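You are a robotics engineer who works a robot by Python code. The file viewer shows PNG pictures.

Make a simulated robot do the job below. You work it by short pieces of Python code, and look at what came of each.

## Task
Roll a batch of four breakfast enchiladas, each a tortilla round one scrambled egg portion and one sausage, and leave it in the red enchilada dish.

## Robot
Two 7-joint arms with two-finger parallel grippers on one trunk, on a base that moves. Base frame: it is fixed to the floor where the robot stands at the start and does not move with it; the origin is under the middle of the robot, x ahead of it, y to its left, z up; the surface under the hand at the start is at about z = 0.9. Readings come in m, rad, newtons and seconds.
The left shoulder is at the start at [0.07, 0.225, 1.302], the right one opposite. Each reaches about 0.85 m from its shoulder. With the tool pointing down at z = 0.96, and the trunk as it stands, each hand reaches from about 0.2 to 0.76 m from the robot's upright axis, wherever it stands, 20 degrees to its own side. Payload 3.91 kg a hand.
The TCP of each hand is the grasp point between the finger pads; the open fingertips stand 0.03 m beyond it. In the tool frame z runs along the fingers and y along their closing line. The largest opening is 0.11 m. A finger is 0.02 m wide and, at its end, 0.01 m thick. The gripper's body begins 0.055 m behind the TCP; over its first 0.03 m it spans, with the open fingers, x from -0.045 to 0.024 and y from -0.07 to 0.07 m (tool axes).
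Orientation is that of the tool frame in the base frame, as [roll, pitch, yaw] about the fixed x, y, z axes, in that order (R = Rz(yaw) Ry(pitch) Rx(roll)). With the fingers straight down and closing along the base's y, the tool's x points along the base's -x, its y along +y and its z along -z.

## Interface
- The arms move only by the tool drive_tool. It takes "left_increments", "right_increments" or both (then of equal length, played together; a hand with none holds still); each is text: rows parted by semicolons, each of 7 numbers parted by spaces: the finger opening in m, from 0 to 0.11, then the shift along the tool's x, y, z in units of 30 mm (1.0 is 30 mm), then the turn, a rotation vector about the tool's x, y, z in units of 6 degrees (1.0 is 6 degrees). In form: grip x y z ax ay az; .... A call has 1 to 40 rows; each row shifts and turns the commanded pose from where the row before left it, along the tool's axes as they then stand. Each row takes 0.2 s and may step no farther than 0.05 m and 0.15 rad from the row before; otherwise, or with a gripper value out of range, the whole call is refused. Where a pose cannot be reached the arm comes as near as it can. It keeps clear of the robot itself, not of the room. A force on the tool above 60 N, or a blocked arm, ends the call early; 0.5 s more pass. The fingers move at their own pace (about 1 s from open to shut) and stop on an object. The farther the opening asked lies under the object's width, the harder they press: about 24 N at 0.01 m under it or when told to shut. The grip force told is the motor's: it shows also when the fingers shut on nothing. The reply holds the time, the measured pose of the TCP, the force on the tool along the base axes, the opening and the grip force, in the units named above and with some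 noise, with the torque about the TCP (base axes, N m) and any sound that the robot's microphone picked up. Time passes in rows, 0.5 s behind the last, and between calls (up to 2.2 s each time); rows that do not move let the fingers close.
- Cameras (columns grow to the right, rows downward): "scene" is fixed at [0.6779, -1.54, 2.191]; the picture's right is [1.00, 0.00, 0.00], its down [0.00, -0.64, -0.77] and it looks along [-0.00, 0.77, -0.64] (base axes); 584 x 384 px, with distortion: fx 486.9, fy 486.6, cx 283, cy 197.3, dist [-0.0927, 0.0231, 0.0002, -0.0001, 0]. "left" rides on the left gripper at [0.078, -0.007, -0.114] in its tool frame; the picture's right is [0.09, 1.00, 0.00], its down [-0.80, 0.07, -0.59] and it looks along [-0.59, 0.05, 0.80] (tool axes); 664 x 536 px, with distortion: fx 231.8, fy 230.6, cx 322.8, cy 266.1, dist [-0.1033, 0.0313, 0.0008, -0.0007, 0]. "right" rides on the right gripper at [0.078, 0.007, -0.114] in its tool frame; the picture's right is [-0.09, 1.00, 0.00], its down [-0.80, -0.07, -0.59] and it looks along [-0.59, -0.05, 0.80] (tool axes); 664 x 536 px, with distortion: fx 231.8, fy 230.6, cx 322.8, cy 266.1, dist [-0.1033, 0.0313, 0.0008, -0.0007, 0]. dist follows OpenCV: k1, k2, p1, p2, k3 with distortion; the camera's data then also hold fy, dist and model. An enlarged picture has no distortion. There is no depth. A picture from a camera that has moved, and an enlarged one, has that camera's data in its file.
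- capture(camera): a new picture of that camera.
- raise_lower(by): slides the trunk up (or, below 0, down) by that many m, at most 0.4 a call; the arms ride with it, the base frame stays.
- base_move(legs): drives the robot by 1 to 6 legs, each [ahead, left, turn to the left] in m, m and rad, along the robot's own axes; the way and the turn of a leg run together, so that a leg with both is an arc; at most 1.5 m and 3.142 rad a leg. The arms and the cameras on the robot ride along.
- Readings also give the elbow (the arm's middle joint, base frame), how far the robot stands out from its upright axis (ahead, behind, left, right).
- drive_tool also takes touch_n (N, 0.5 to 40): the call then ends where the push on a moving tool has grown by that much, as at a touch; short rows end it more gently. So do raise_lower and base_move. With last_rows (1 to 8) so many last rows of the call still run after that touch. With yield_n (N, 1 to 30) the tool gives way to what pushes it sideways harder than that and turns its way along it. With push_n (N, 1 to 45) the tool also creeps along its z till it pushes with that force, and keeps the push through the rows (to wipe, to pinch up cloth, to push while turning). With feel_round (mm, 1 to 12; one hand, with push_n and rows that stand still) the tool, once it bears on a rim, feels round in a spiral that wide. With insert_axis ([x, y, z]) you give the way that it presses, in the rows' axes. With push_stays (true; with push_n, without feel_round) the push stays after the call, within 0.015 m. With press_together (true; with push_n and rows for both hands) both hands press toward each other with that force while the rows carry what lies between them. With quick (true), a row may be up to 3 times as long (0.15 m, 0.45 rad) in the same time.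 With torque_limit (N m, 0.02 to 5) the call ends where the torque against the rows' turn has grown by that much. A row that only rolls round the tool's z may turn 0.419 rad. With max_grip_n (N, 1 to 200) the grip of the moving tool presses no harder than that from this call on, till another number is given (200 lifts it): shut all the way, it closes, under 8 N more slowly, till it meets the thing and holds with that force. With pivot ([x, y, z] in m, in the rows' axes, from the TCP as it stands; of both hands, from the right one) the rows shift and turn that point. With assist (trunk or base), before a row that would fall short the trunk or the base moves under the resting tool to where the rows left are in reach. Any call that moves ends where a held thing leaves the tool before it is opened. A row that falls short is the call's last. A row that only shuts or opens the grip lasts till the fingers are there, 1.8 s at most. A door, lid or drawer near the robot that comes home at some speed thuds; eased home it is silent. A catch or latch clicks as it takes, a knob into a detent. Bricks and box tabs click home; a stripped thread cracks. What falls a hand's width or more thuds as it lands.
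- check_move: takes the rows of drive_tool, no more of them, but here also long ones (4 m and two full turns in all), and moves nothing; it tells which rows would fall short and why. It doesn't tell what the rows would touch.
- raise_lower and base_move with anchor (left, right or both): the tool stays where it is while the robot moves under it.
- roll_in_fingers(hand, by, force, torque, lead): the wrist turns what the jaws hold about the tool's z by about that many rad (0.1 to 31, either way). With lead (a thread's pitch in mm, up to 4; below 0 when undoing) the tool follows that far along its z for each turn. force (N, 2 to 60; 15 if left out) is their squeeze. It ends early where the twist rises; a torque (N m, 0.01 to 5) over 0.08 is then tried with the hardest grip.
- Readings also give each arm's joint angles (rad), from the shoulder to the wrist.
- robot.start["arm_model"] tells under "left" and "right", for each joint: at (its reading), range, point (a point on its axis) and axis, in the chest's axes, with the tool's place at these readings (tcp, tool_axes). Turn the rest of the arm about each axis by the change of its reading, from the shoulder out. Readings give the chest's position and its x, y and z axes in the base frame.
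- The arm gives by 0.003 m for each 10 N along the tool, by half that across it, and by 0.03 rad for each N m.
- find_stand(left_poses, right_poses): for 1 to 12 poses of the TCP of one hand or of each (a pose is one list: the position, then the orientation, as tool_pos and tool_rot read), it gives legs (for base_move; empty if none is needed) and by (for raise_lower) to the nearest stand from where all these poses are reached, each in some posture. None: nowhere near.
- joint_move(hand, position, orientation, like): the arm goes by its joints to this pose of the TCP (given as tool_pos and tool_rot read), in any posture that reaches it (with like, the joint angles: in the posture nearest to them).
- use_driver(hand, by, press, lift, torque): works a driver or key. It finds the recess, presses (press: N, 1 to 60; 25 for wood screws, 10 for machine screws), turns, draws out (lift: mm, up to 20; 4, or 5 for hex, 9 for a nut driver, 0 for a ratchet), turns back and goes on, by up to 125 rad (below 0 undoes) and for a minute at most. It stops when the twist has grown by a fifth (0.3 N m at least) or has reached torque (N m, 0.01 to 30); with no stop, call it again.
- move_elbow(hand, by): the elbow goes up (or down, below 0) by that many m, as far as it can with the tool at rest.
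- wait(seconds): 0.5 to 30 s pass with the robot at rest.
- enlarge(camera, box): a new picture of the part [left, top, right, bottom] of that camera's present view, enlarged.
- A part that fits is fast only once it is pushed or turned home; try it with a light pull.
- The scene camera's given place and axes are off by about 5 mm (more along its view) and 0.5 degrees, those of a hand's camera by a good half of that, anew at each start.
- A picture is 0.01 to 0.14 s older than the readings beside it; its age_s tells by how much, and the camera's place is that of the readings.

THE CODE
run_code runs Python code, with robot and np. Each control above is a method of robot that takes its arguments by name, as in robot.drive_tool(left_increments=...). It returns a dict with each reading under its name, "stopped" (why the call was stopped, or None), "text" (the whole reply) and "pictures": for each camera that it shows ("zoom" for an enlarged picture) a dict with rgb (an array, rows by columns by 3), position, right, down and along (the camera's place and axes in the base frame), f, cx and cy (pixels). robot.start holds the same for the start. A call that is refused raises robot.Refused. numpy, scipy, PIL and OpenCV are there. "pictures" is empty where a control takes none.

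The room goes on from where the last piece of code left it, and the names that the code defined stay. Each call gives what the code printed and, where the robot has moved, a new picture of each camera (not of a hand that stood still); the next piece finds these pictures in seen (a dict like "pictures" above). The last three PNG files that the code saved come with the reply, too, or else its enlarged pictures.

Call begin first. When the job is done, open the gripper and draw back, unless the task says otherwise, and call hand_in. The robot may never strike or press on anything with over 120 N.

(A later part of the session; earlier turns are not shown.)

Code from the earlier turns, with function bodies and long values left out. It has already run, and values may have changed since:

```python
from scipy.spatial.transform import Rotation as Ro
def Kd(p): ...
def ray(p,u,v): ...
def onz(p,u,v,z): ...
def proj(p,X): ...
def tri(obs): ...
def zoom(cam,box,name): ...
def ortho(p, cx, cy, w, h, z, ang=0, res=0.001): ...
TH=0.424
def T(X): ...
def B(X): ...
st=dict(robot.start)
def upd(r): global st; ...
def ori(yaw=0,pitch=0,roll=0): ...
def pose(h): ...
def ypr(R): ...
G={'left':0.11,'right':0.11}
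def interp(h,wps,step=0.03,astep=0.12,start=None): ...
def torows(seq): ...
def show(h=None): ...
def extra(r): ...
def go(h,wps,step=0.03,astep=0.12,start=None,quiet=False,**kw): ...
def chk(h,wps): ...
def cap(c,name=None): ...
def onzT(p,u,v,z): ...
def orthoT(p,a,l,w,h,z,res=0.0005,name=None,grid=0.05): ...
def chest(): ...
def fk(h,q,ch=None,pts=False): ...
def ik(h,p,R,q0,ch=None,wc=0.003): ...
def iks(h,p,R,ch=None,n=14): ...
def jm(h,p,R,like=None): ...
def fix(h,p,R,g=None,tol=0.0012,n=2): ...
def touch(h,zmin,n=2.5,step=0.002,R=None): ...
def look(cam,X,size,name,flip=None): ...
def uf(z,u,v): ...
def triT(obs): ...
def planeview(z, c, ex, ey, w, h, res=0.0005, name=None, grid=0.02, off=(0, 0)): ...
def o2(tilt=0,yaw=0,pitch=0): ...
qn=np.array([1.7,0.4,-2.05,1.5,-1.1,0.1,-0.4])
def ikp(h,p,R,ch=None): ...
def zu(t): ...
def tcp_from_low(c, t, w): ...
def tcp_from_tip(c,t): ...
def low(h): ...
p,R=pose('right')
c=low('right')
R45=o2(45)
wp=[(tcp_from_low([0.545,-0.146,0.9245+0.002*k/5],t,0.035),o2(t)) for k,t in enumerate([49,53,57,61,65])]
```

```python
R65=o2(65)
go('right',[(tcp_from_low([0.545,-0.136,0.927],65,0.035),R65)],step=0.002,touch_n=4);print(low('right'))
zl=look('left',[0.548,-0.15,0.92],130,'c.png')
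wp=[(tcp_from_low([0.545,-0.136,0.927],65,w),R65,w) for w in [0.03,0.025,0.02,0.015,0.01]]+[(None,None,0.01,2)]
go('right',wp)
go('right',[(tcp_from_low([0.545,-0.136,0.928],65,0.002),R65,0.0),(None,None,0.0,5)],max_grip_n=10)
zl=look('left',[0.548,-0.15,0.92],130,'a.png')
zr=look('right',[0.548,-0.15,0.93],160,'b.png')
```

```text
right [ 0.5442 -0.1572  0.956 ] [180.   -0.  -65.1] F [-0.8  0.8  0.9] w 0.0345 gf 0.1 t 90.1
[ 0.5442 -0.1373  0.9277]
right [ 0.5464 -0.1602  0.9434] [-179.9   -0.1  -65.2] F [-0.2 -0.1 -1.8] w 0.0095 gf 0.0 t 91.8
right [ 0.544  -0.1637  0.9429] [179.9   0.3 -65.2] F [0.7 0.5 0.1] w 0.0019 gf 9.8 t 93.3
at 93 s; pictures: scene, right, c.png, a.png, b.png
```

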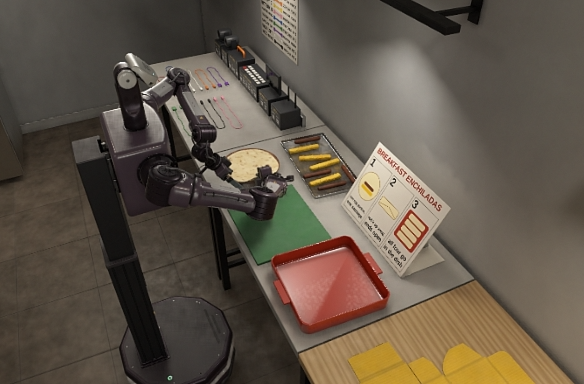

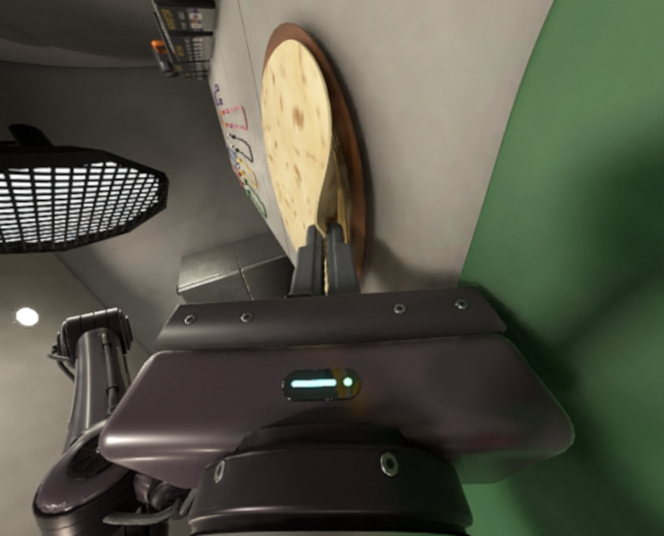

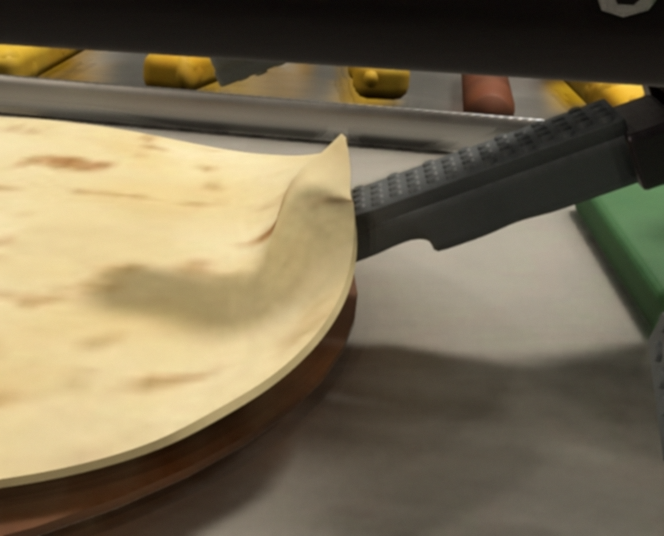

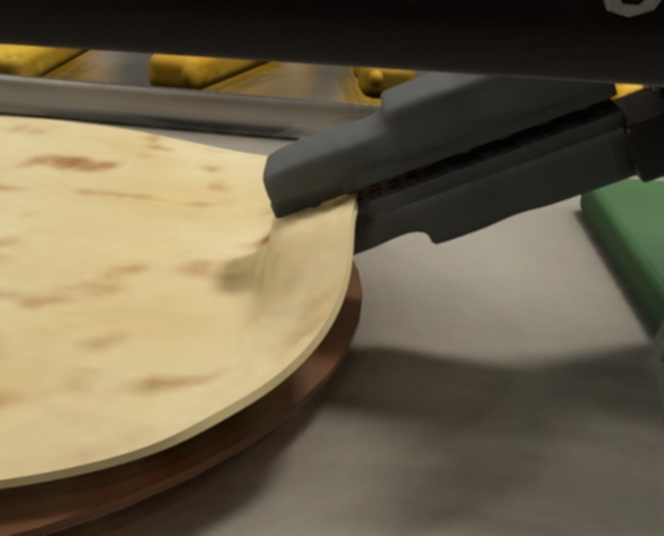

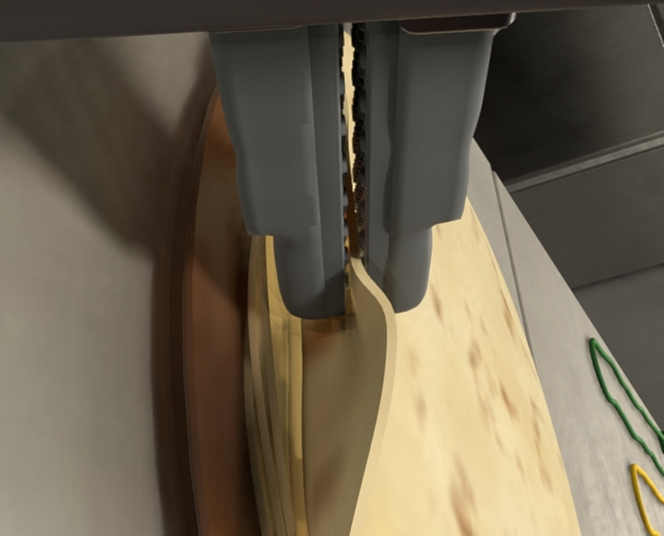

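```python
def tip(h):
    p,R=pose(h);return p+0.03*R[:,2]
go('right',[(tcp_from_tip([0.545,-0.145,0.945],60),o2(60)),(tcp_from_tip([0.54,-0.20,0.965],60),o2(60)),(tcp_from_tip([0.53,-0.29,0.96],60),o2(60))],step=0.008)
zl=look('left',[0.548,-0.17,0.92],330,'a.png')
look('scene',[0.55,-0.18,0.92],130,'b.png');
```

```text
right [ 0.5298 -0.3162  0.9746] [-179.9   -0.1  -59.9] F [-0.6  0.1  0.7] w 0.0019 gf 9.4 t 98.5
at 99 s; pictures: scene, right, a.png, b.png
```

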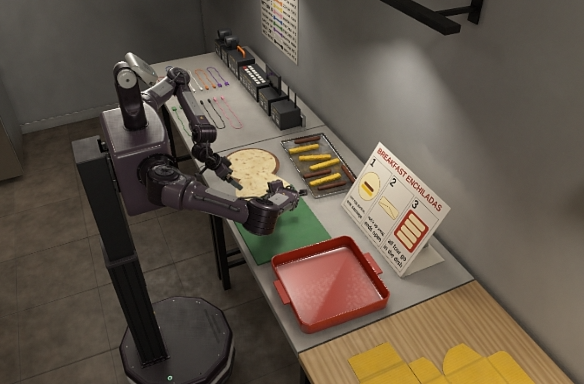

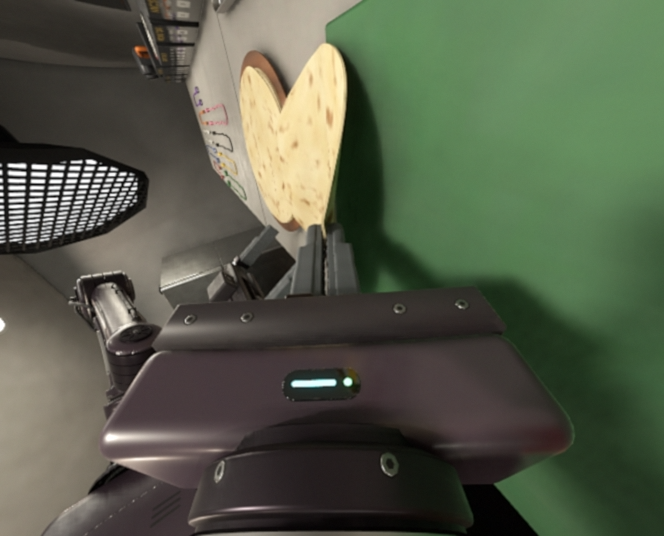

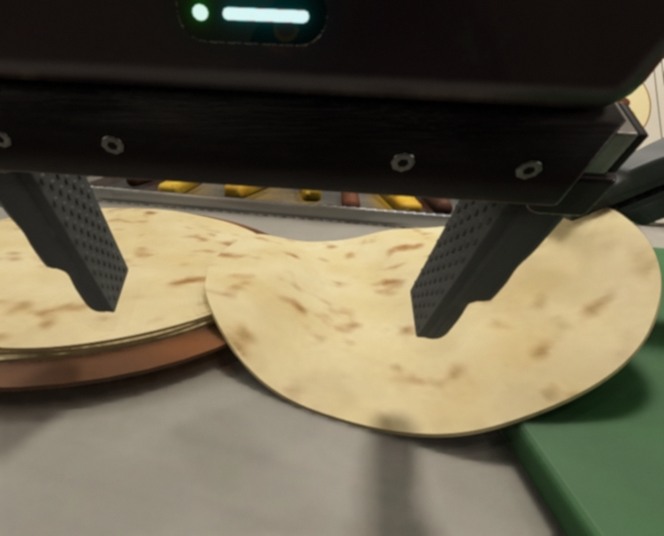

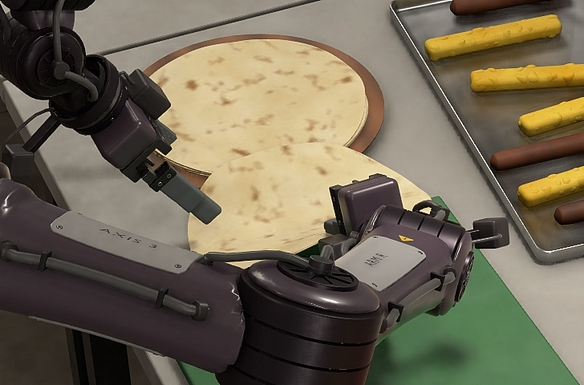

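```python
go('right',[(tcp_from_tip([0.52,-0.36,0.945],56),o2(56)),(tcp_from_tip([0.52,-0.405,0.93],52),o2(52))],step=0.008)
zl=look('left',[0.52,-0.22,0.91],200,'a.png')
go('left',[([0.46,-0.14,1.06],ori(0,10)),([0.52,-0.2,1.10],ori(0,0))])
L3=cap('left')
orthoT(L3,0.54,-0.27,0.5,0.32,0.9135,0.0005,'b.png');
```

```text
right [ 0.5205 -0.4292  0.9494] [179.8  -0.  -51.7] F [-0.3 -1.1  0.4] w 0.0019 gf 10.2 t 102.6
left [ 0.5176 -0.198   1.1   ] [ 0.1 -0.1 -0.4] F [ 0.2 -0.6  0.5] w 0.1099 gf 0.1 t 104.9
at 105 s; pictures: scene, right, left, a.png, b.png
```

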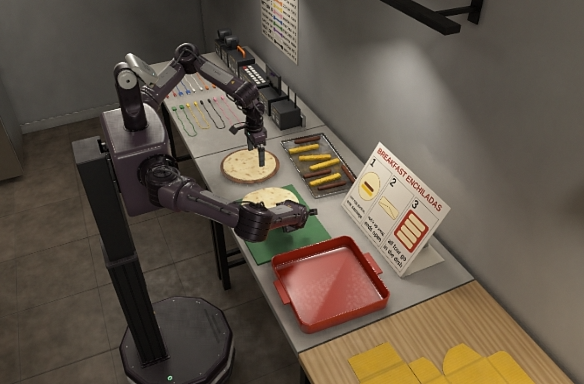

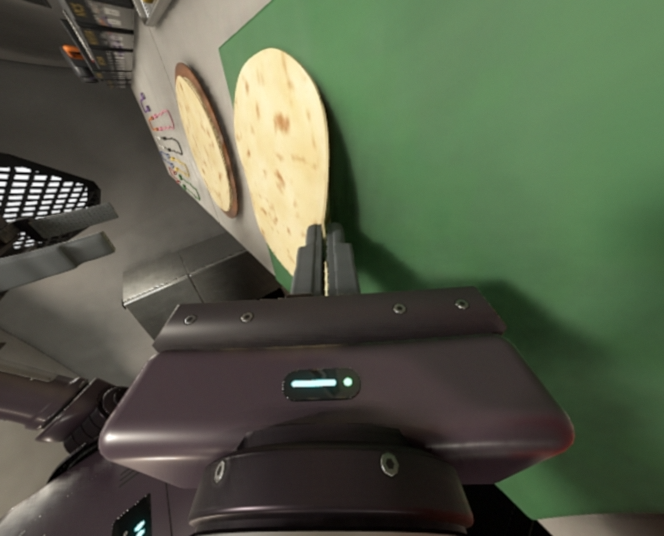

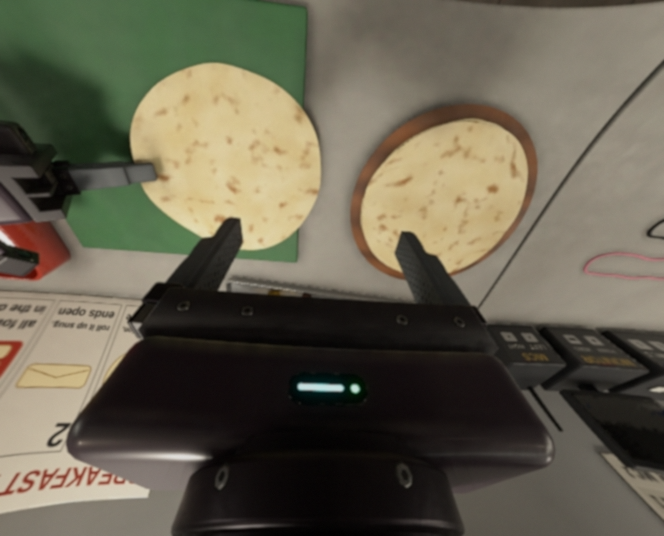

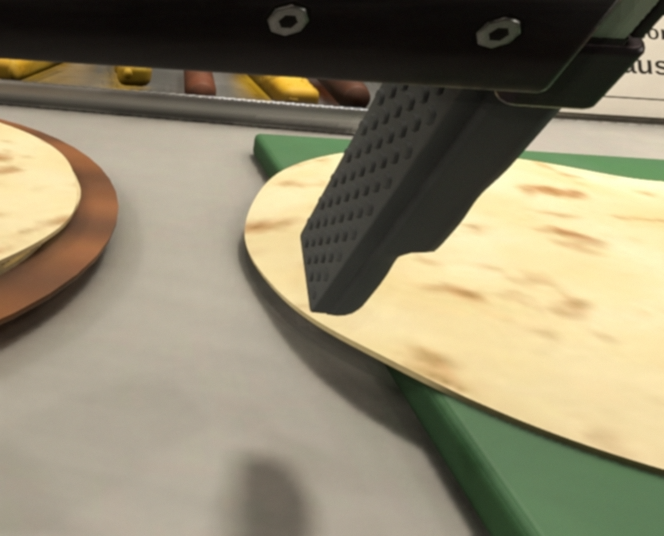

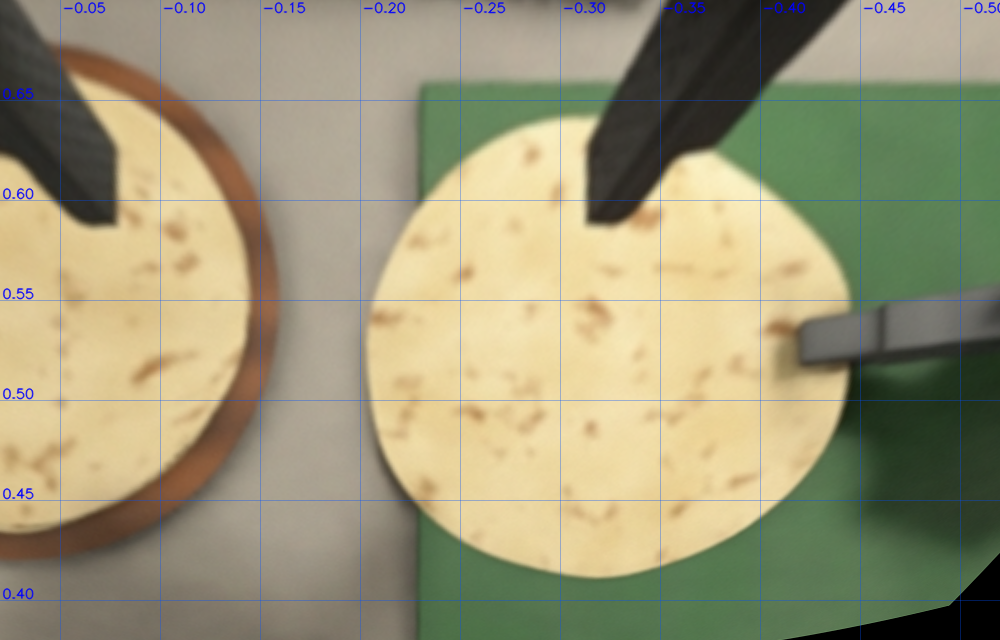

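```python
go('right',[(tcp_from_tip([0.52,-0.412,0.928],52),o2(52))],step=0.003)
c0,C0=chest(); print(c0, T([st['robot x, y, heading'][0],st['robot x, y, heading'][1],0]))
KP={'right':[([0.545,-0.165,0.945],o2(65)),([0.52,-0.435,0.947],o2(52)),([0.52,-0.36,0.98],o2(0)),([0.52,-0.31,0.97],o2(-40)),([0.545,-0.87,0.945],o2(0)),([0.545,-0.87,1.04],o2(0))],
'left':[([0.555,-0.08,0.946],o2(0)),([0.84,-0.28,0.935],o2(0,0,15)),([0.86,0.03,0.935],o2(0,0,15)),([0.52,-0.36,0.945],o2(0,0,15)),([0.52,-0.19,0.94],o2(-55)),([0.52,-0.36,1.03],o2(0)),([0.52,-0.44,0.96],o2(30))]}
for a,l,z in [(0.15,-0.3,1.3),(0.15,-0.38,1.3),(0.15,-0.45,1.3),(0.2,-0.38,1.3),(0.2,-0.45,1.3),(0.15,-0.38,1.38),(0.2,-0.38,1.38),(0.2,-0.45,1.38),(0.15,-0.38,1.22)]:
    ch=(np.array([a+0.006,l,z]),C0); s=''
    for h in KP:
        s+=' '+h[0]+':'
        for p,R in KP[h]:
            q,e,m=ik(h,np.array(p),R,qn,ch); s+=(' %.2f'%m if e<0.002 else ' X%02d'%min(99,e*1000))
    print(a,l,z,s)
```

```text
right [ 0.5191 -0.436   0.946 ] [-179.9   -0.1  -52.1] F [0.3 1.  0.4] w 0.0019 gf 9.6 t 106.1
[ 0.0382 -0.3018  1.3035] [ 0.0355 -0.303   0.    ]
0.15 -0.3 1.3  r: 0.83 0.51 0.38 X16 0.17 X07 l: 0.28 0.01 0.36 0.31 0.55 0.38 X61
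0.15 -0.38 1.3  r: 0.66 0.50 0.39 X54 0.16 X08 l: 0.23 0.36 0.00 0.35 0.62 0.40 X21
0.15 -0.45 1.3  r: 0.45 0.54 0.29 X88 0.17 0.00 l: 0.19 0.36 X14 0.34 0.67 0.36 0.02
0.2 -0.38 1.3  r: 0.72 0.35 0.40 X53 0.58 0.46 l: 0.19 0.35 0.41 0.34 0.47 0.35 X21
0.2 -0.45 1.3  r: 0.49 0.39 0.27 X87 0.49 0.37 l: 0.16 0.37 0.39 0.22 0.59 0.21 0.01
0.15 -0.38 1.38  r: 0.59 0.71 0.36 X57 0.37 0.12 l: 0.33 0.04 X15 0.33 0.77 0.39 X25
0.2 -0.38 1.38  r: 0.64 0.57 0.37 X57 0.43 0.57 l: 0.33 0.41 0.39 0.31 0.70 0.39 X24
0.2 -0.45 1.38  r: 0.42 0.61 0.27 X90 0.39 0.46 l: 0.35 0.43 0.02 0.32 0.79 0.33 0.01
0.15 -0.38 1.22  r: 0.70 0.33 0.41 X50 0.00 X54 l: 0.13 0.31 0.17 0.37 0.45 0.39 X18
at 106 s; pictures: scene, right
```

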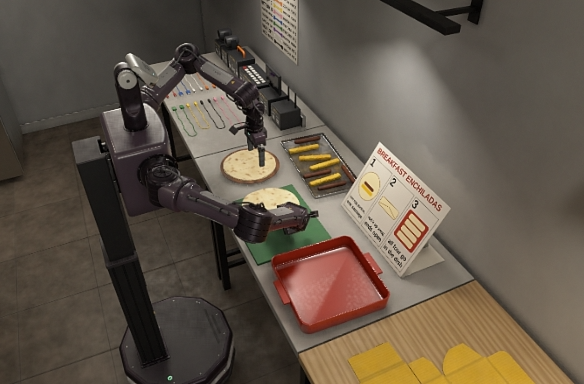

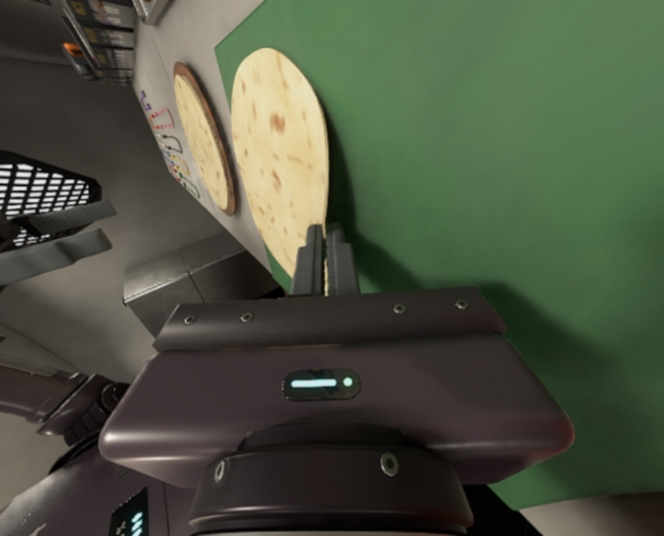

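```python
def basepos():
    x,y,hd=st['robot x, y, heading']; return T([x,y,0])[:2],hd-TH
def drive(a,l,anchor=None):
    p,hd=basepos(); d=np.array([a,l])-p
    c,s=np.cos(hd),np.sin(hd); leg=[float(c*d[0]+s*d[1]),float(-s*d[0]+c*d[1]),0.0]
    kw={'anchor':anchor} if anchor else {}
    r=upd(robot.base_move(legs=[leg],**kw)); print(r['stopped'],extra(r),basepos()); show(); return r
go('left',[([0.55,-0.12,1.12],ori(-90)),([0.58,-0.12,1.12],ori(-179.9))],astep=0.14)
print(st['left_joint angles'])
drive(0.18,-0.27,'right')
```

```text
left [ 0.5801 -0.1231  1.1221] [180.   -0.1  -0.1] F [ 0.  -0.4 -0.6] w 0.1099 gf 0.1 t 111.9
[2.21, 0.412, -2.3, 1.527, -1.155, 0.59, -0.557]
None [] (array([ 0.1779, -0.2684]), 0.01200000000000001)
left [ 0.7261 -0.0894  1.1214] [180.   -0.   -0.1] F [-0.2  0.2  0.4] w 0.1099 gf 0.1 t 115.5
right [ 0.5198 -0.4355  0.946 ] [-179.9   -0.1  -52.1] F [ 0.4 -0.2  0.1] w 0.0019 gf 10.1 t 115.5
at 115 s; pictures: scene, left
```

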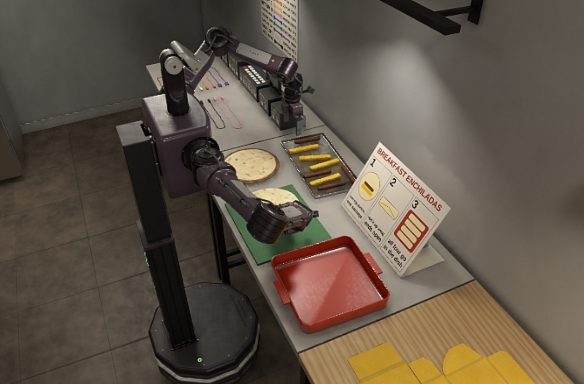

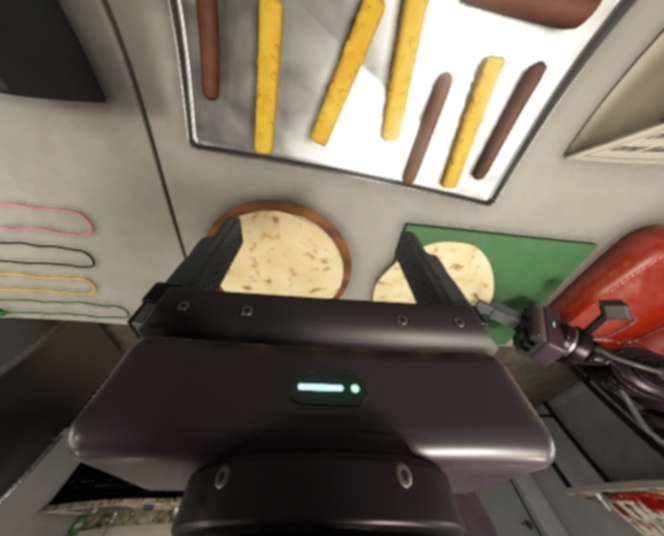

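```python
La=seen['left']
go('left',[([0.80,-0.15,1.12],o2(0,0,15))])
Lb=cap('left')
orthoT(Lb,0.83,-0.13,0.52,0.3,0.915,0.0005,'a.png')
orthoT(La,0.83,-0.13,0.52,0.3,0.915,0.0005,'b.png');
```

```text
left [ 0.7988 -0.1503  1.1205] [179.9 -15.    0.1] F [-0.8 -0.2  0.2] w 0.1099 gf 0.1 t 116.8
at 117 s; pictures: scene, left, a.png, b.png
```

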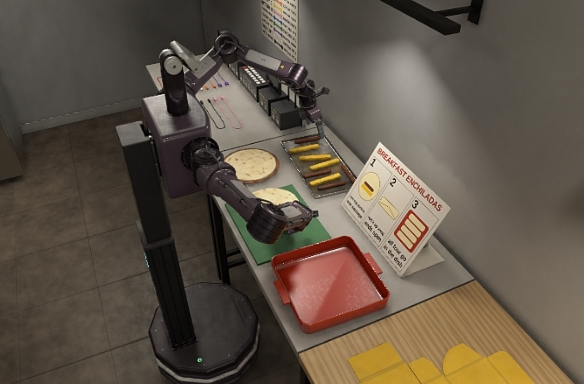

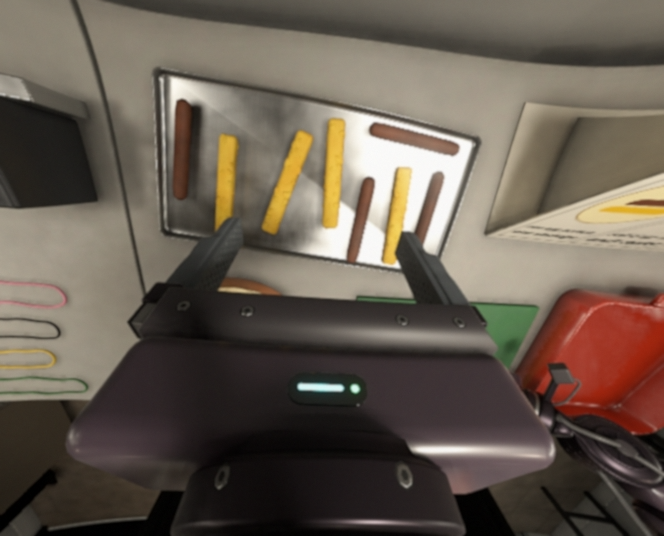

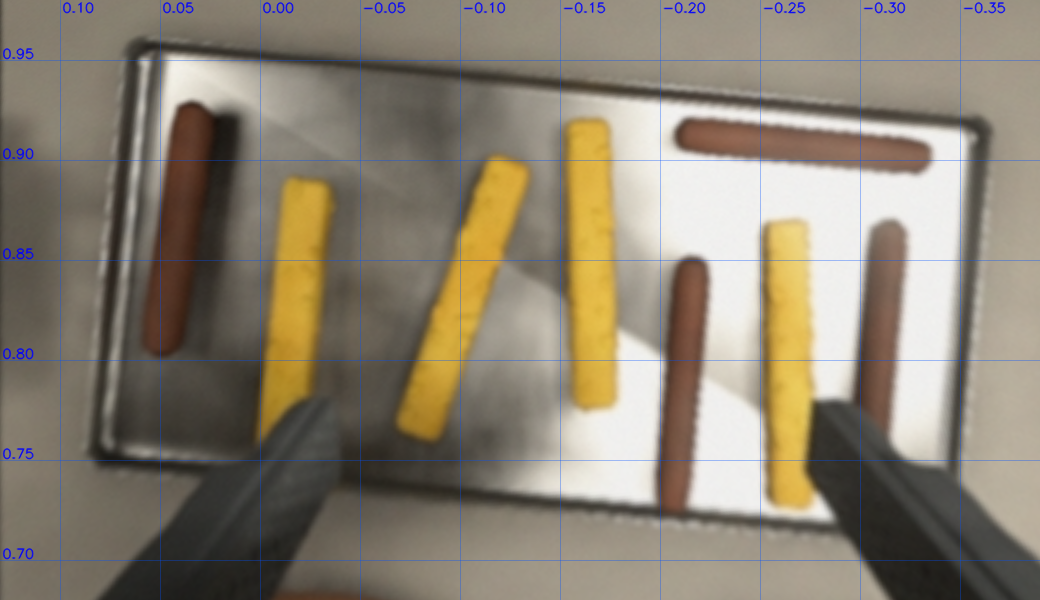

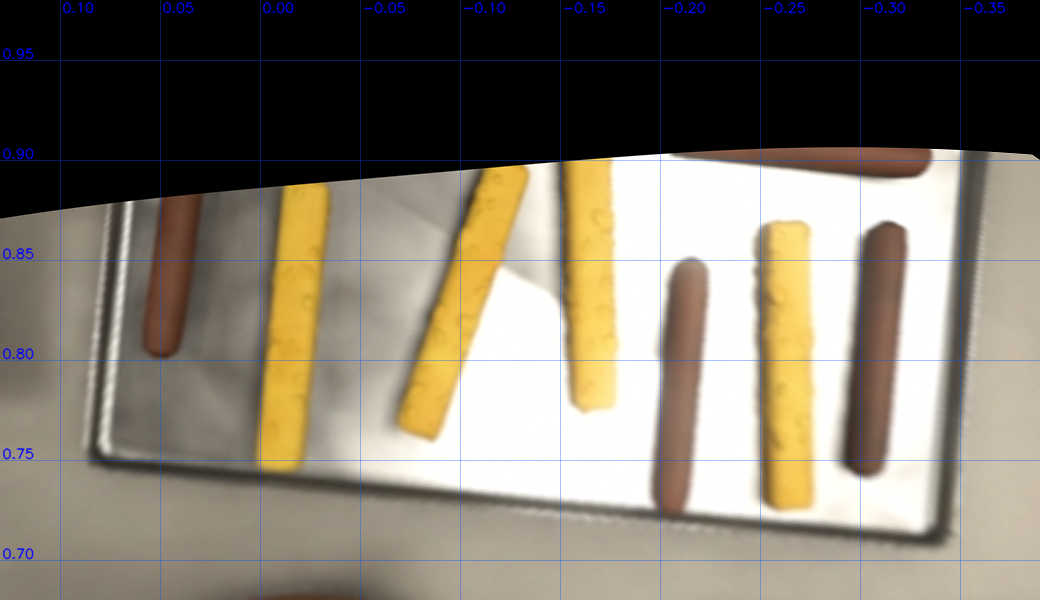

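```python
EG=[(0.798,-0.264,0.8),(0.848,-0.1655,1.2),(0.831,-0.101,-18.4),(0.8175,-0.0165,-5.9)]
SA=[(0.8065,-0.308,-5.4),(0.7875,-0.2105,-5),(0.8655,0.042,-7.2),(0.9075,-0.2715,84.2)]
def at_tip(c,R): return np.array(c,float)-0.03*R[:,2]
a,l,y=EG[0];R=o2(0,y,0)
chk('left',[(at_tip([a,l,0.98],R),R),(at_tip([a,l,0.905],R),R)])
go('left',[(at_tip([a,l,0.98],R),R,0.038),(at_tip([a,l,0.935],R),R)])
fix('left',at_tip([a,l,0.93],R),R);show('left')
p=cap('left');orthoT(p,a,l,0.2,0.2,0.915,0.0003,'a.png',grid=0.02);
```

```text
every row is in reach
left [ 0.8006 -0.2626  0.9655] [-179.1   -0.3   -0.3] F [0.2 0.5 0.2] w 0.0378 gf 0.0 t 119.6
left [ 0.7987 -0.267   0.9611] [-179.2   -0.1    0.1] F [-0.2  0.8 -0.2] w 0.0378 gf 0.1 t 120.5
at 121 s; pictures: scene, left, a.png
```

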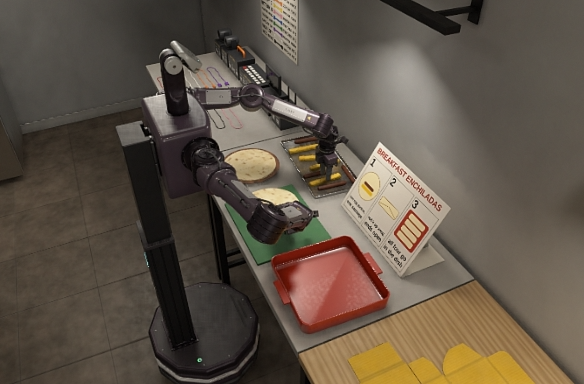

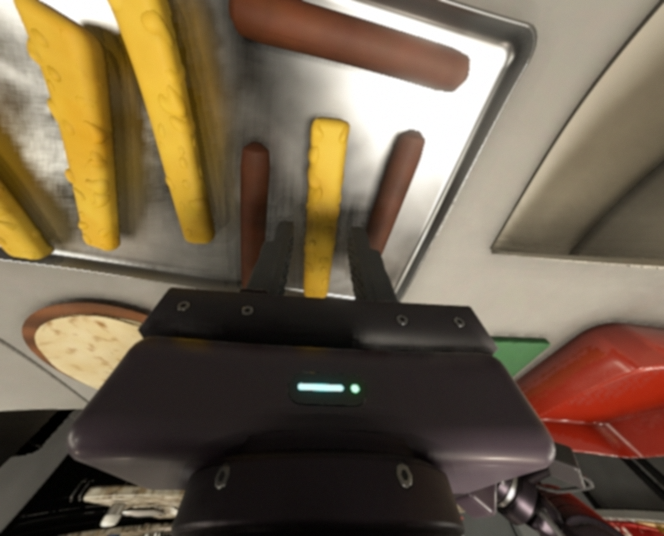

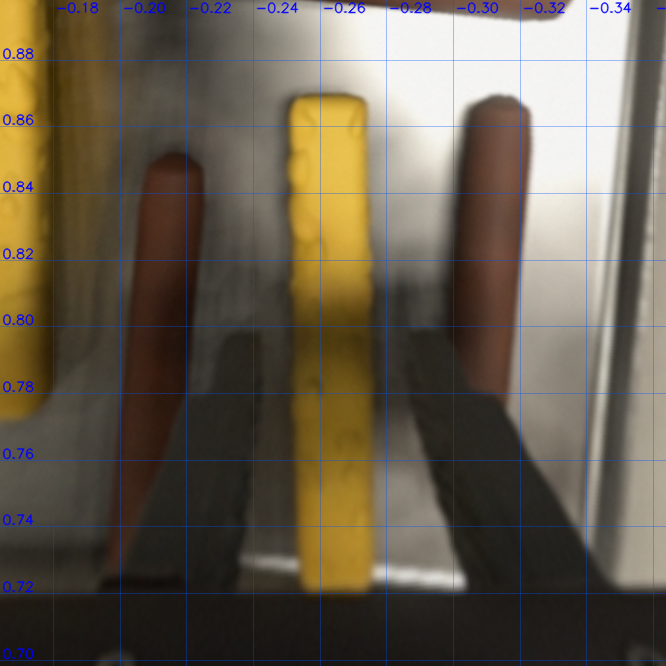

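```python
CMD={'left':None,'right':None}
def sync(h):
    upd(robot.wait(seconds=0.5)); CMD[h]=pose(h)
def go(h,wps,step=0.03,astep=0.12,quiet=False,**kw):
    if CMD[h] is None: sync(h)
    seq=interp(h,wps,step,astep,CMD[h]); rows=torows(seq); bad=False
    for i in range(0,len(rows),40):
        r=upd(robot.drive_tool(**{h+'_increments':';'.join(rows[i:i+40])},**kw))
        G[h]=seq[min(i+40,len(rows))][2]
        e=extra(r)
        if r['stopped'] or e:
            bad=True
            s=str(r['stopped'])
            print('STOP',s[:60] if 'as much as was asked' in s else s,e)
        if r['stopped']: break
    CMD[h]=None if (bad or 'push_n' in kw) else seq[-1][:2]
    if not quiet: show(h)
    return r
def fix(h,p,R,tol=0.0008,n=2):
    p=np.array(p,float)
    go(h,[(p,R)],quiet=True)
    for i in range(n):
        upd(robot.wait(seconds=0.5)); pp,RR=pose(h)
        if np.linalg.norm(pp-p)<tol and Ro.from_matrix(RR.T@R).magnitude()<0.008: break
        CMD[h]=(pp,RR); go(h,[(p,R)],quiet=True)
def touch(h,zmin,n=2.5,step=0.002):
    if CMD[h] is None: sync(h)
    p,R=CMD[h]
    r=go(h,[([p[0],p[1],zmin],R)],step=step,touch_n=n,quiet=True)
    sync(h);show(h);return pose(h)[0][2]
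def rel(h,d,g=None,**kw):
    if CMD[h] is None: sync(h)
    p,R=CMD[h]; return go(h,[(p+np.array(d,float),R,g)],**kw)
def grip(h,g,n=5,**kw):
    return go(h,[(None,None,g,n)],**kw)
_drive=drive
def drive(a,l,anchor=None):
    r=_drive(a,l,anchor); CMD['left']=CMD['right']=None; return r
fix('left',at_tip([0.798,-0.2635,0.912],R),R);show('left')
touch('left',0.925,2,0.001)
rel('left',[0,0,0.002])
grip('left',0.0,8,max_grip_n=4)
look('left',tip('left'),160,'a.png',flip=False);
```

```text
left [ 0.7965 -0.2631  0.9431] [-178.9   -0.1   -0. ] F [ 0.8 -0.6 -0.5] w 0.0378 gf 0.1 t 124.2
STOP stopped in row 12 (left hand): the force on the tool changed []
left [ 0.7971 -0.2648  0.9325] [-178.9    0.1   -0. ] F [-0.   0.2  0. ] w 0.0378 gf 0.0 t 127.7
left [ 0.7959 -0.2642  0.9363] [-178.9    0.1   -0. ] F [ 0.2 -0.3  0.3] w 0.0378 gf 0.0 t 129.0
left [ 0.7959 -0.2644  0.9365] [-179.    -0.2    0.2] F [0.3 0.4 0.6] w 0.0266 gf 4.1 t 132.0
at 132 s; pictures: scene, left, a.png
```

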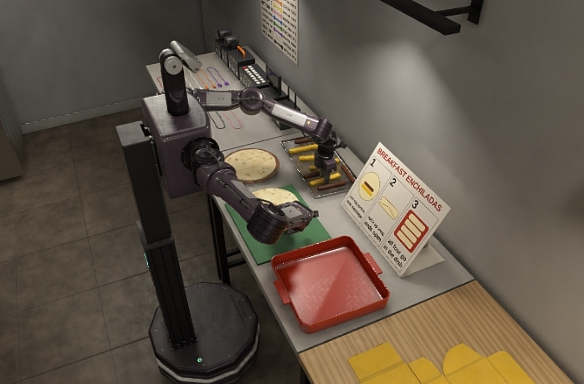

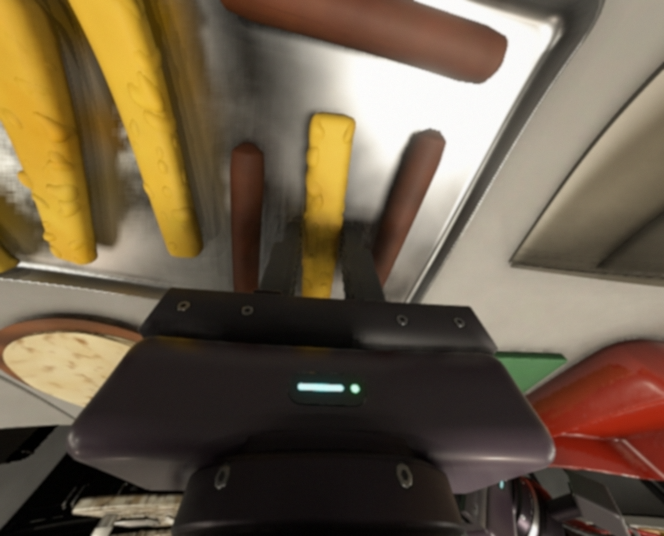

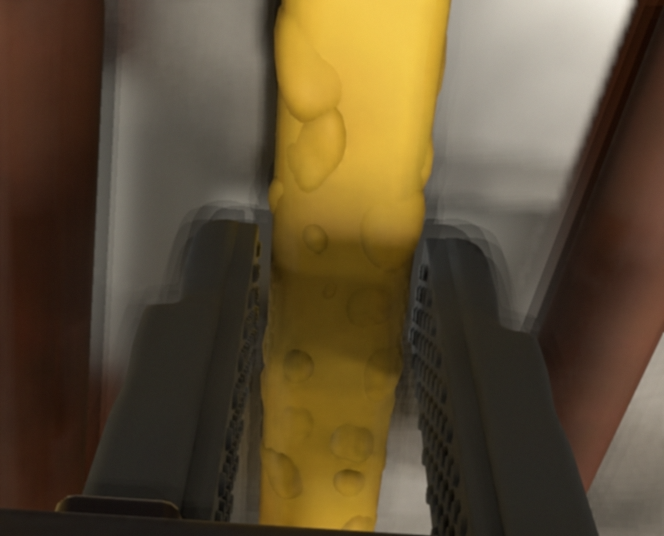

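```python
for i in range(4):
    upd(robot.wait(seconds=1.0));show('left')
look('left',tip('left'),160,'a.png',flip=False);
```

```text
left [ 0.7959 -0.2644  0.9365] [-179.    -0.2    0.2] F [0.4 0.2 0.4] w 0.0266 gf 4.3 t 133.0
left [ 0.7959 -0.2644  0.9365] [-179.    -0.2    0.2] F [-0.2  0.2  0.6] w 0.0266 gf 4.4 t 134.0
left [ 0.7959 -0.2644  0.9365] [-179.    -0.2    0.2] F [-0.2  0.3  0.3] w 0.0266 gf 4.5 t 135.0
left [ 0.7959 -0.2644  0.9365] [-179.    -0.2    0.2] F [-0.7 -0.4  0.2] w 0.0266 gf 4.5 t 136.0
at 136 s; pictures: scene, a.png
```

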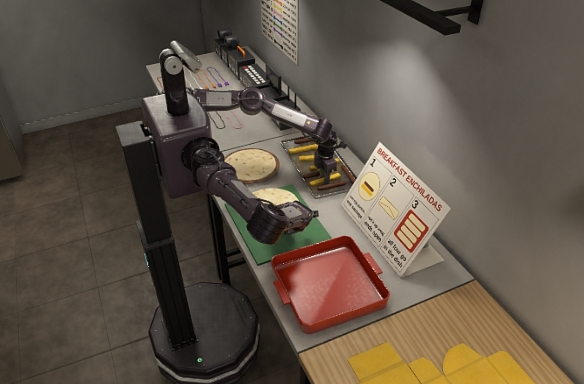

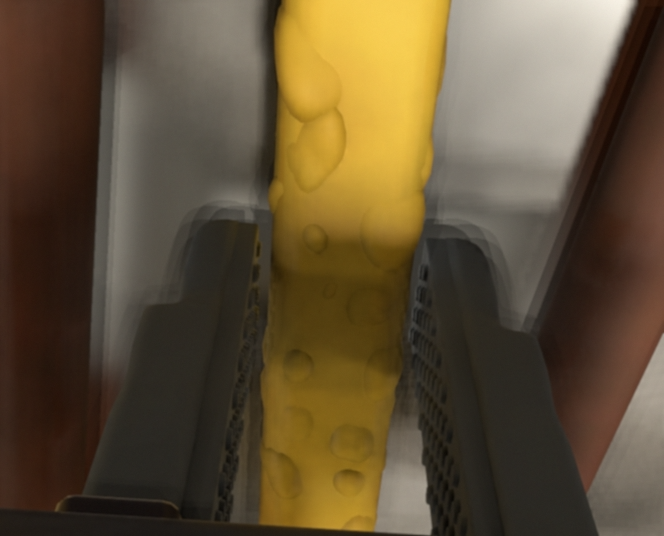

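```python
rel('left',[0,0,0.02],step=0.005)
look('scene',tip('left'),90,'a.png')
rel('left',[0,0,0.04],step=0.01)
R=o2(0,0,0)
chk('left',[([0.525,-0.338,1.0],R),([0.525,-0.338,0.949],R),([0.525,-0.373,0.949],R)])
```

```text
left [ 0.7954 -0.2649  0.9563] [-179.    -0.2    0.1] F [ 0.1 -0.6 -0.3] w 0.0266 gf 4.4 t 137.1
left [ 0.7962 -0.2639  0.9963] [-179.    -0.2    0.1] F [-0.2 -0.  -0.3] w 0.0266 gf 3.9 t 138.5
every row is in reach
at 138 s; pictures: scene, left, a.png
```

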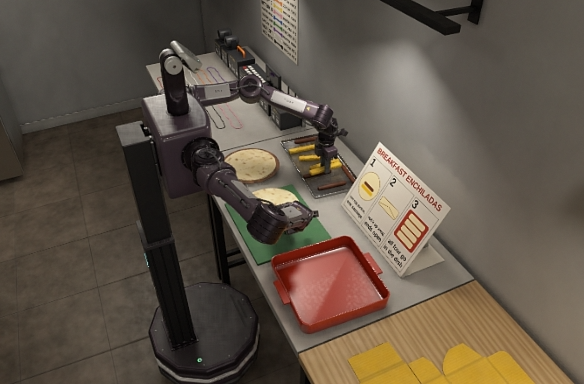

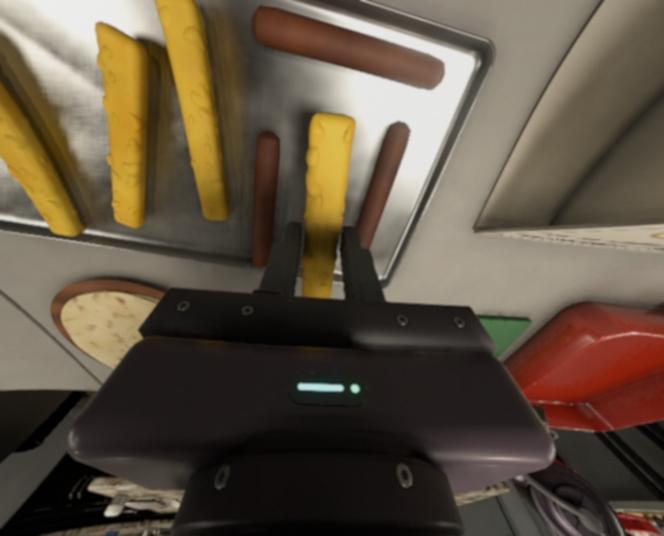

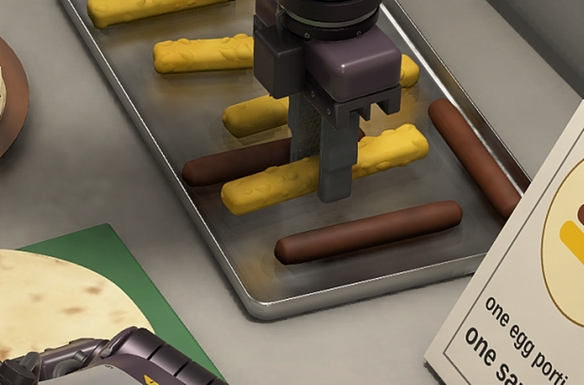

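```python
go('right',[(tcp_from_tip([0.52,-0.414,0.924],48),o2(48))],step=0.003)
go('left',[([0.522,-0.338,1.0],R),([0.522,-0.338,0.965],R)],step=0.02)
fix('left',[0.522,-0.338,0.96],R);show('left')
p=cap('left');orthoT(p,0.53,-0.33,0.3,0.28,0.9135,0.0004,'a.png',grid=0.02);
```

```text
right [ 0.5209 -0.4348  0.9436] [-179.9    0.1  -48.2] F [0.  1.  0.1] w 0.0019 gf 9.7 t 140.2
left [ 0.5215 -0.3368  0.9665] [-179.9   -0.3    0. ] F [ 0.5 -0.4 -0.1] w 0.0266 gf 4.8 t 144.8
left [ 0.5216 -0.3375  0.9591] [-179.9    0.3   -0.1] F [ 0.5 -0.6 -0.9] w 0.0266 gf 4.3 t 147.3
at 147 s; pictures: scene, right, left, a.png
```

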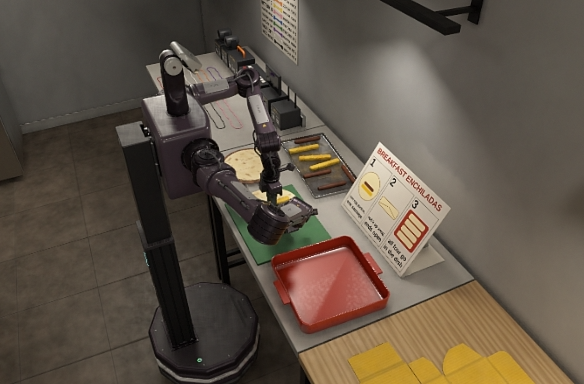

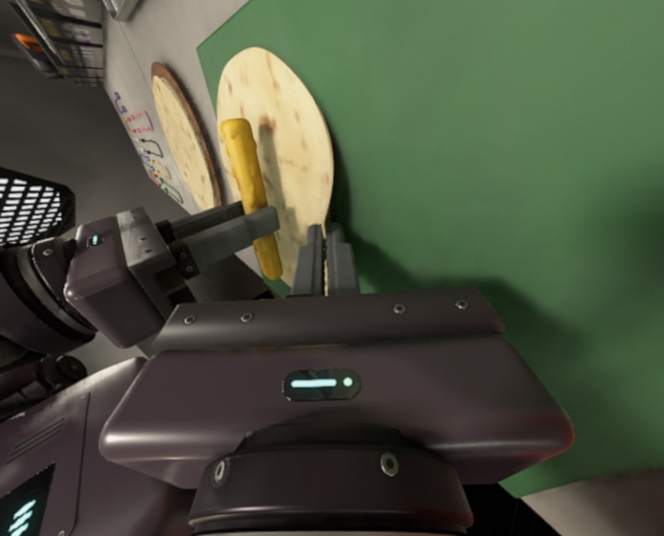

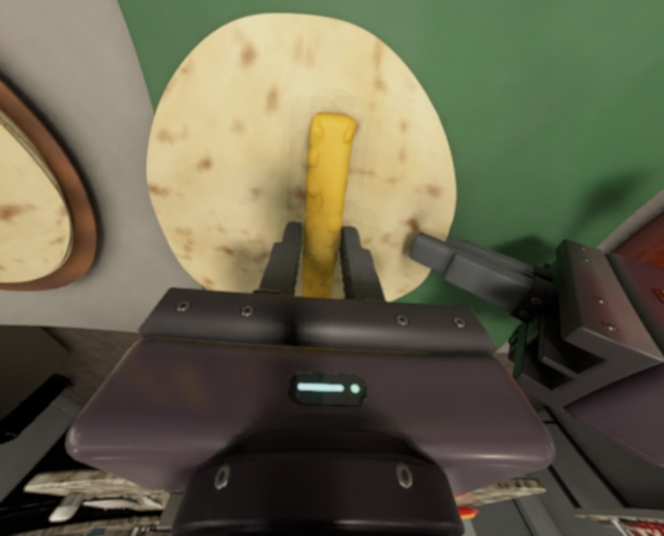

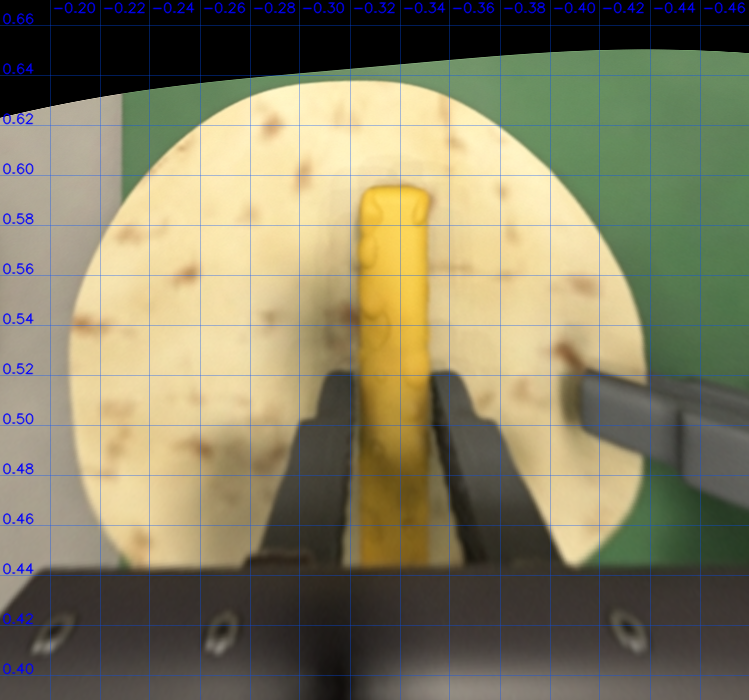

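```python
go('left',[([0.522,-0.338,0.9465],R)],step=0.002,touch_n=2)
grip('left',0.036,4)
rel('left',[0,0,0.06],step=0.01)
def pick(a,l,y,pitch=0,w=0.032,zt=0.905,force=4,pic='a.png'):
    R=o2(0,y,0) if pitch==0 else Ro.from_euler('y',-pitch,degrees=True).as_matrix()@o2(0,y,0)
    go('left',[(at_tip([a,l,0.98],R),R,w),(at_tip([a,l,0.935],R),R)],quiet=True)
    fix('left',at_tip([a,l,0.93],R),R);show('left')
    p=cap('left');orthoT(p,a,l,0.2,0.2,0.912,0.0003,pic,grid=0.02)
    return R
R=pick(*SA[0])
```

```text
left [ 0.5213 -0.3369  0.9463] [-179.9    0.3   -0.2] F [-0.3 -0.5 -0.6] w 0.0266 gf 4.0 t 149.1
left [ 0.5212 -0.3364  0.9464] [179.8   0.4   0.1] F [-0.8  0.1  0.2] w 0.0358 gf 0.0 t 150.5
left [ 0.5213 -0.3365  1.0071] [179.8   0.4   0.2] F [-0.3 -0.3  0.1] w 0.0358 gf 0.1 t 152.3
left [ 0.7818 -0.3116  0.9978] [175.2   0.5   0.2] F [-0.5  0.7 -0.1] w 0.0332 gf 0.1 t 158.7
at 159 s; pictures: scene, left, a.png
```

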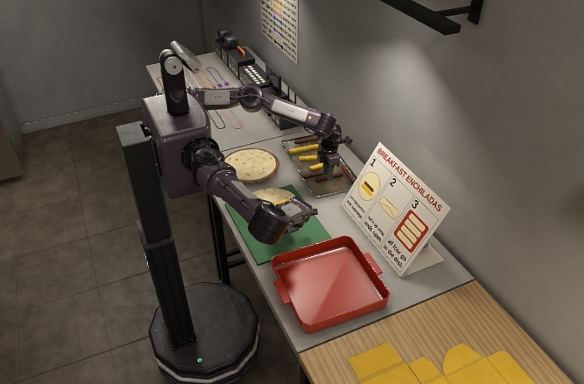

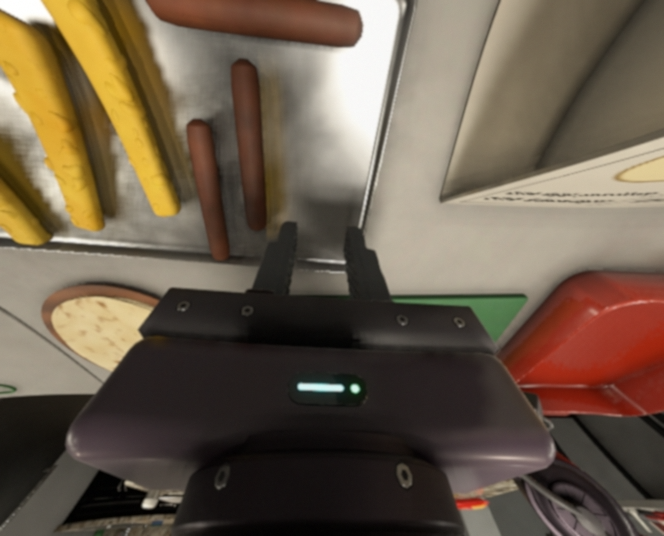

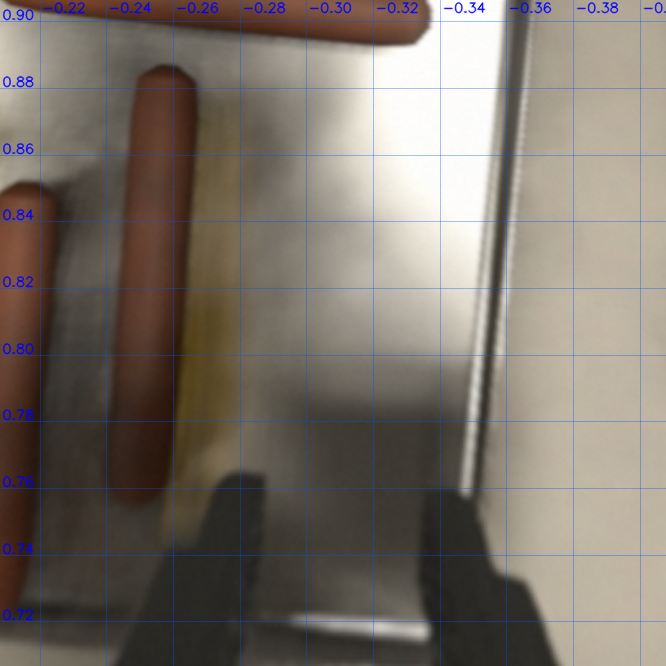

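```python
print(st['text']); print(CMD['left'][0])
for i in range(3):
    upd(robot.wait(seconds=0.7));show('left');print(st['left_joint angles'],T(st['chest position']))
show('right')
look('scene',[0.8,-0.22,0.91],130,'a.png');
```

```text
clock: 158.7
left_tool_pos: [0.8408, 0.0376, 0.9978]
left_tool_rot: [3.138, 0.008, 0.341]
left_force: [-0.7, 0.4, -0.1]
left_wrist_torque: [0.02, 0.01, 0.0]
left_gripper_width: 0.0332
left_gripper_force: 0.1
left_joint angles: [1.67, -0.37, -2.363, 0.541, -1.152, 0.75, -0.628]
left_elbow: [0.5402, 0.0689, 1.3165]
left hand out of reach, approached as far as the arm can: row 1 (row 1: the arm would meet the robot's body; short by 0.022 m and 0.0 rad)
right_tool_pos: [0.6525, -0.1816, 0.9427]
right_tool_rot: [-2.3, 0.001, 0.425]
right_force: [0.7, 0.8, 0.1]
right_wrist_torque: [0.02, 0.0, -0.03]
right_gripper_width: 0.0019
right_gripper_force: 10.1
right_joint angles: [1.482, 1.372, -2.129, 2.103, -0.501, 0.354, -0.916]
right_elbow: [0.6194, -0.5783, 1.2851]
left joints allow a turn about the tool's z of: [2.618, 0.0]
trunk travel left (down, up): [-0.799, 0.141]
robot x, y, heading: [0.2724, -0.1716, 0.436]
stands out: [0.708, 0.265, 0.293, 0.591]
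chest position: [0.2776, -0.1702, 1.3034]
chest axes: [[0.9073, 0.4206, -0.0041], [-0.4206, 0.9073, 0.0022], [0.0047, -0.0003, 1.0]]
[ 0.8065 -0.308   0.96  ]
left [ 0.7819 -0.3116  0.9978] [175.2   0.5   0.2] F [ 1.  -1.   0.4] w 0.0332 gf 0.0 t 159.4
[1.67, -0.37, -2.363, 0.541, -1.152, 0.75, -0.628] [ 0.183  -0.2693  1.3034]
left [ 0.7819 -0.3116  0.9978] [175.2   0.5   0.2] F [ 0.4 -0.1  0.1] w 0.0332 gf 0.0 t 160.1
[1.67, -0.37, -2.363, 0.541, -1.152, 0.75, -0.628] [ 0.183  -0.2693  1.3034]
left [ 0.7819 -0.3116  0.9978] [175.2   0.5   0.2] F [ 0.   0.1 -0.1] w 0.0332 gf 0.0 t 160.8
[1.67, -0.37, -2.363, 0.541, -1.152, 0.75, -0.628] [ 0.183  -0.2693  1.3034]
right [ 0.52   -0.434   0.9427] [-179.9    0.1  -48.2] F [0.3 0.3 0.7] w 0.0019 gf 10.1 t 160.8
at 161 s; pictures: scene, a.png
```

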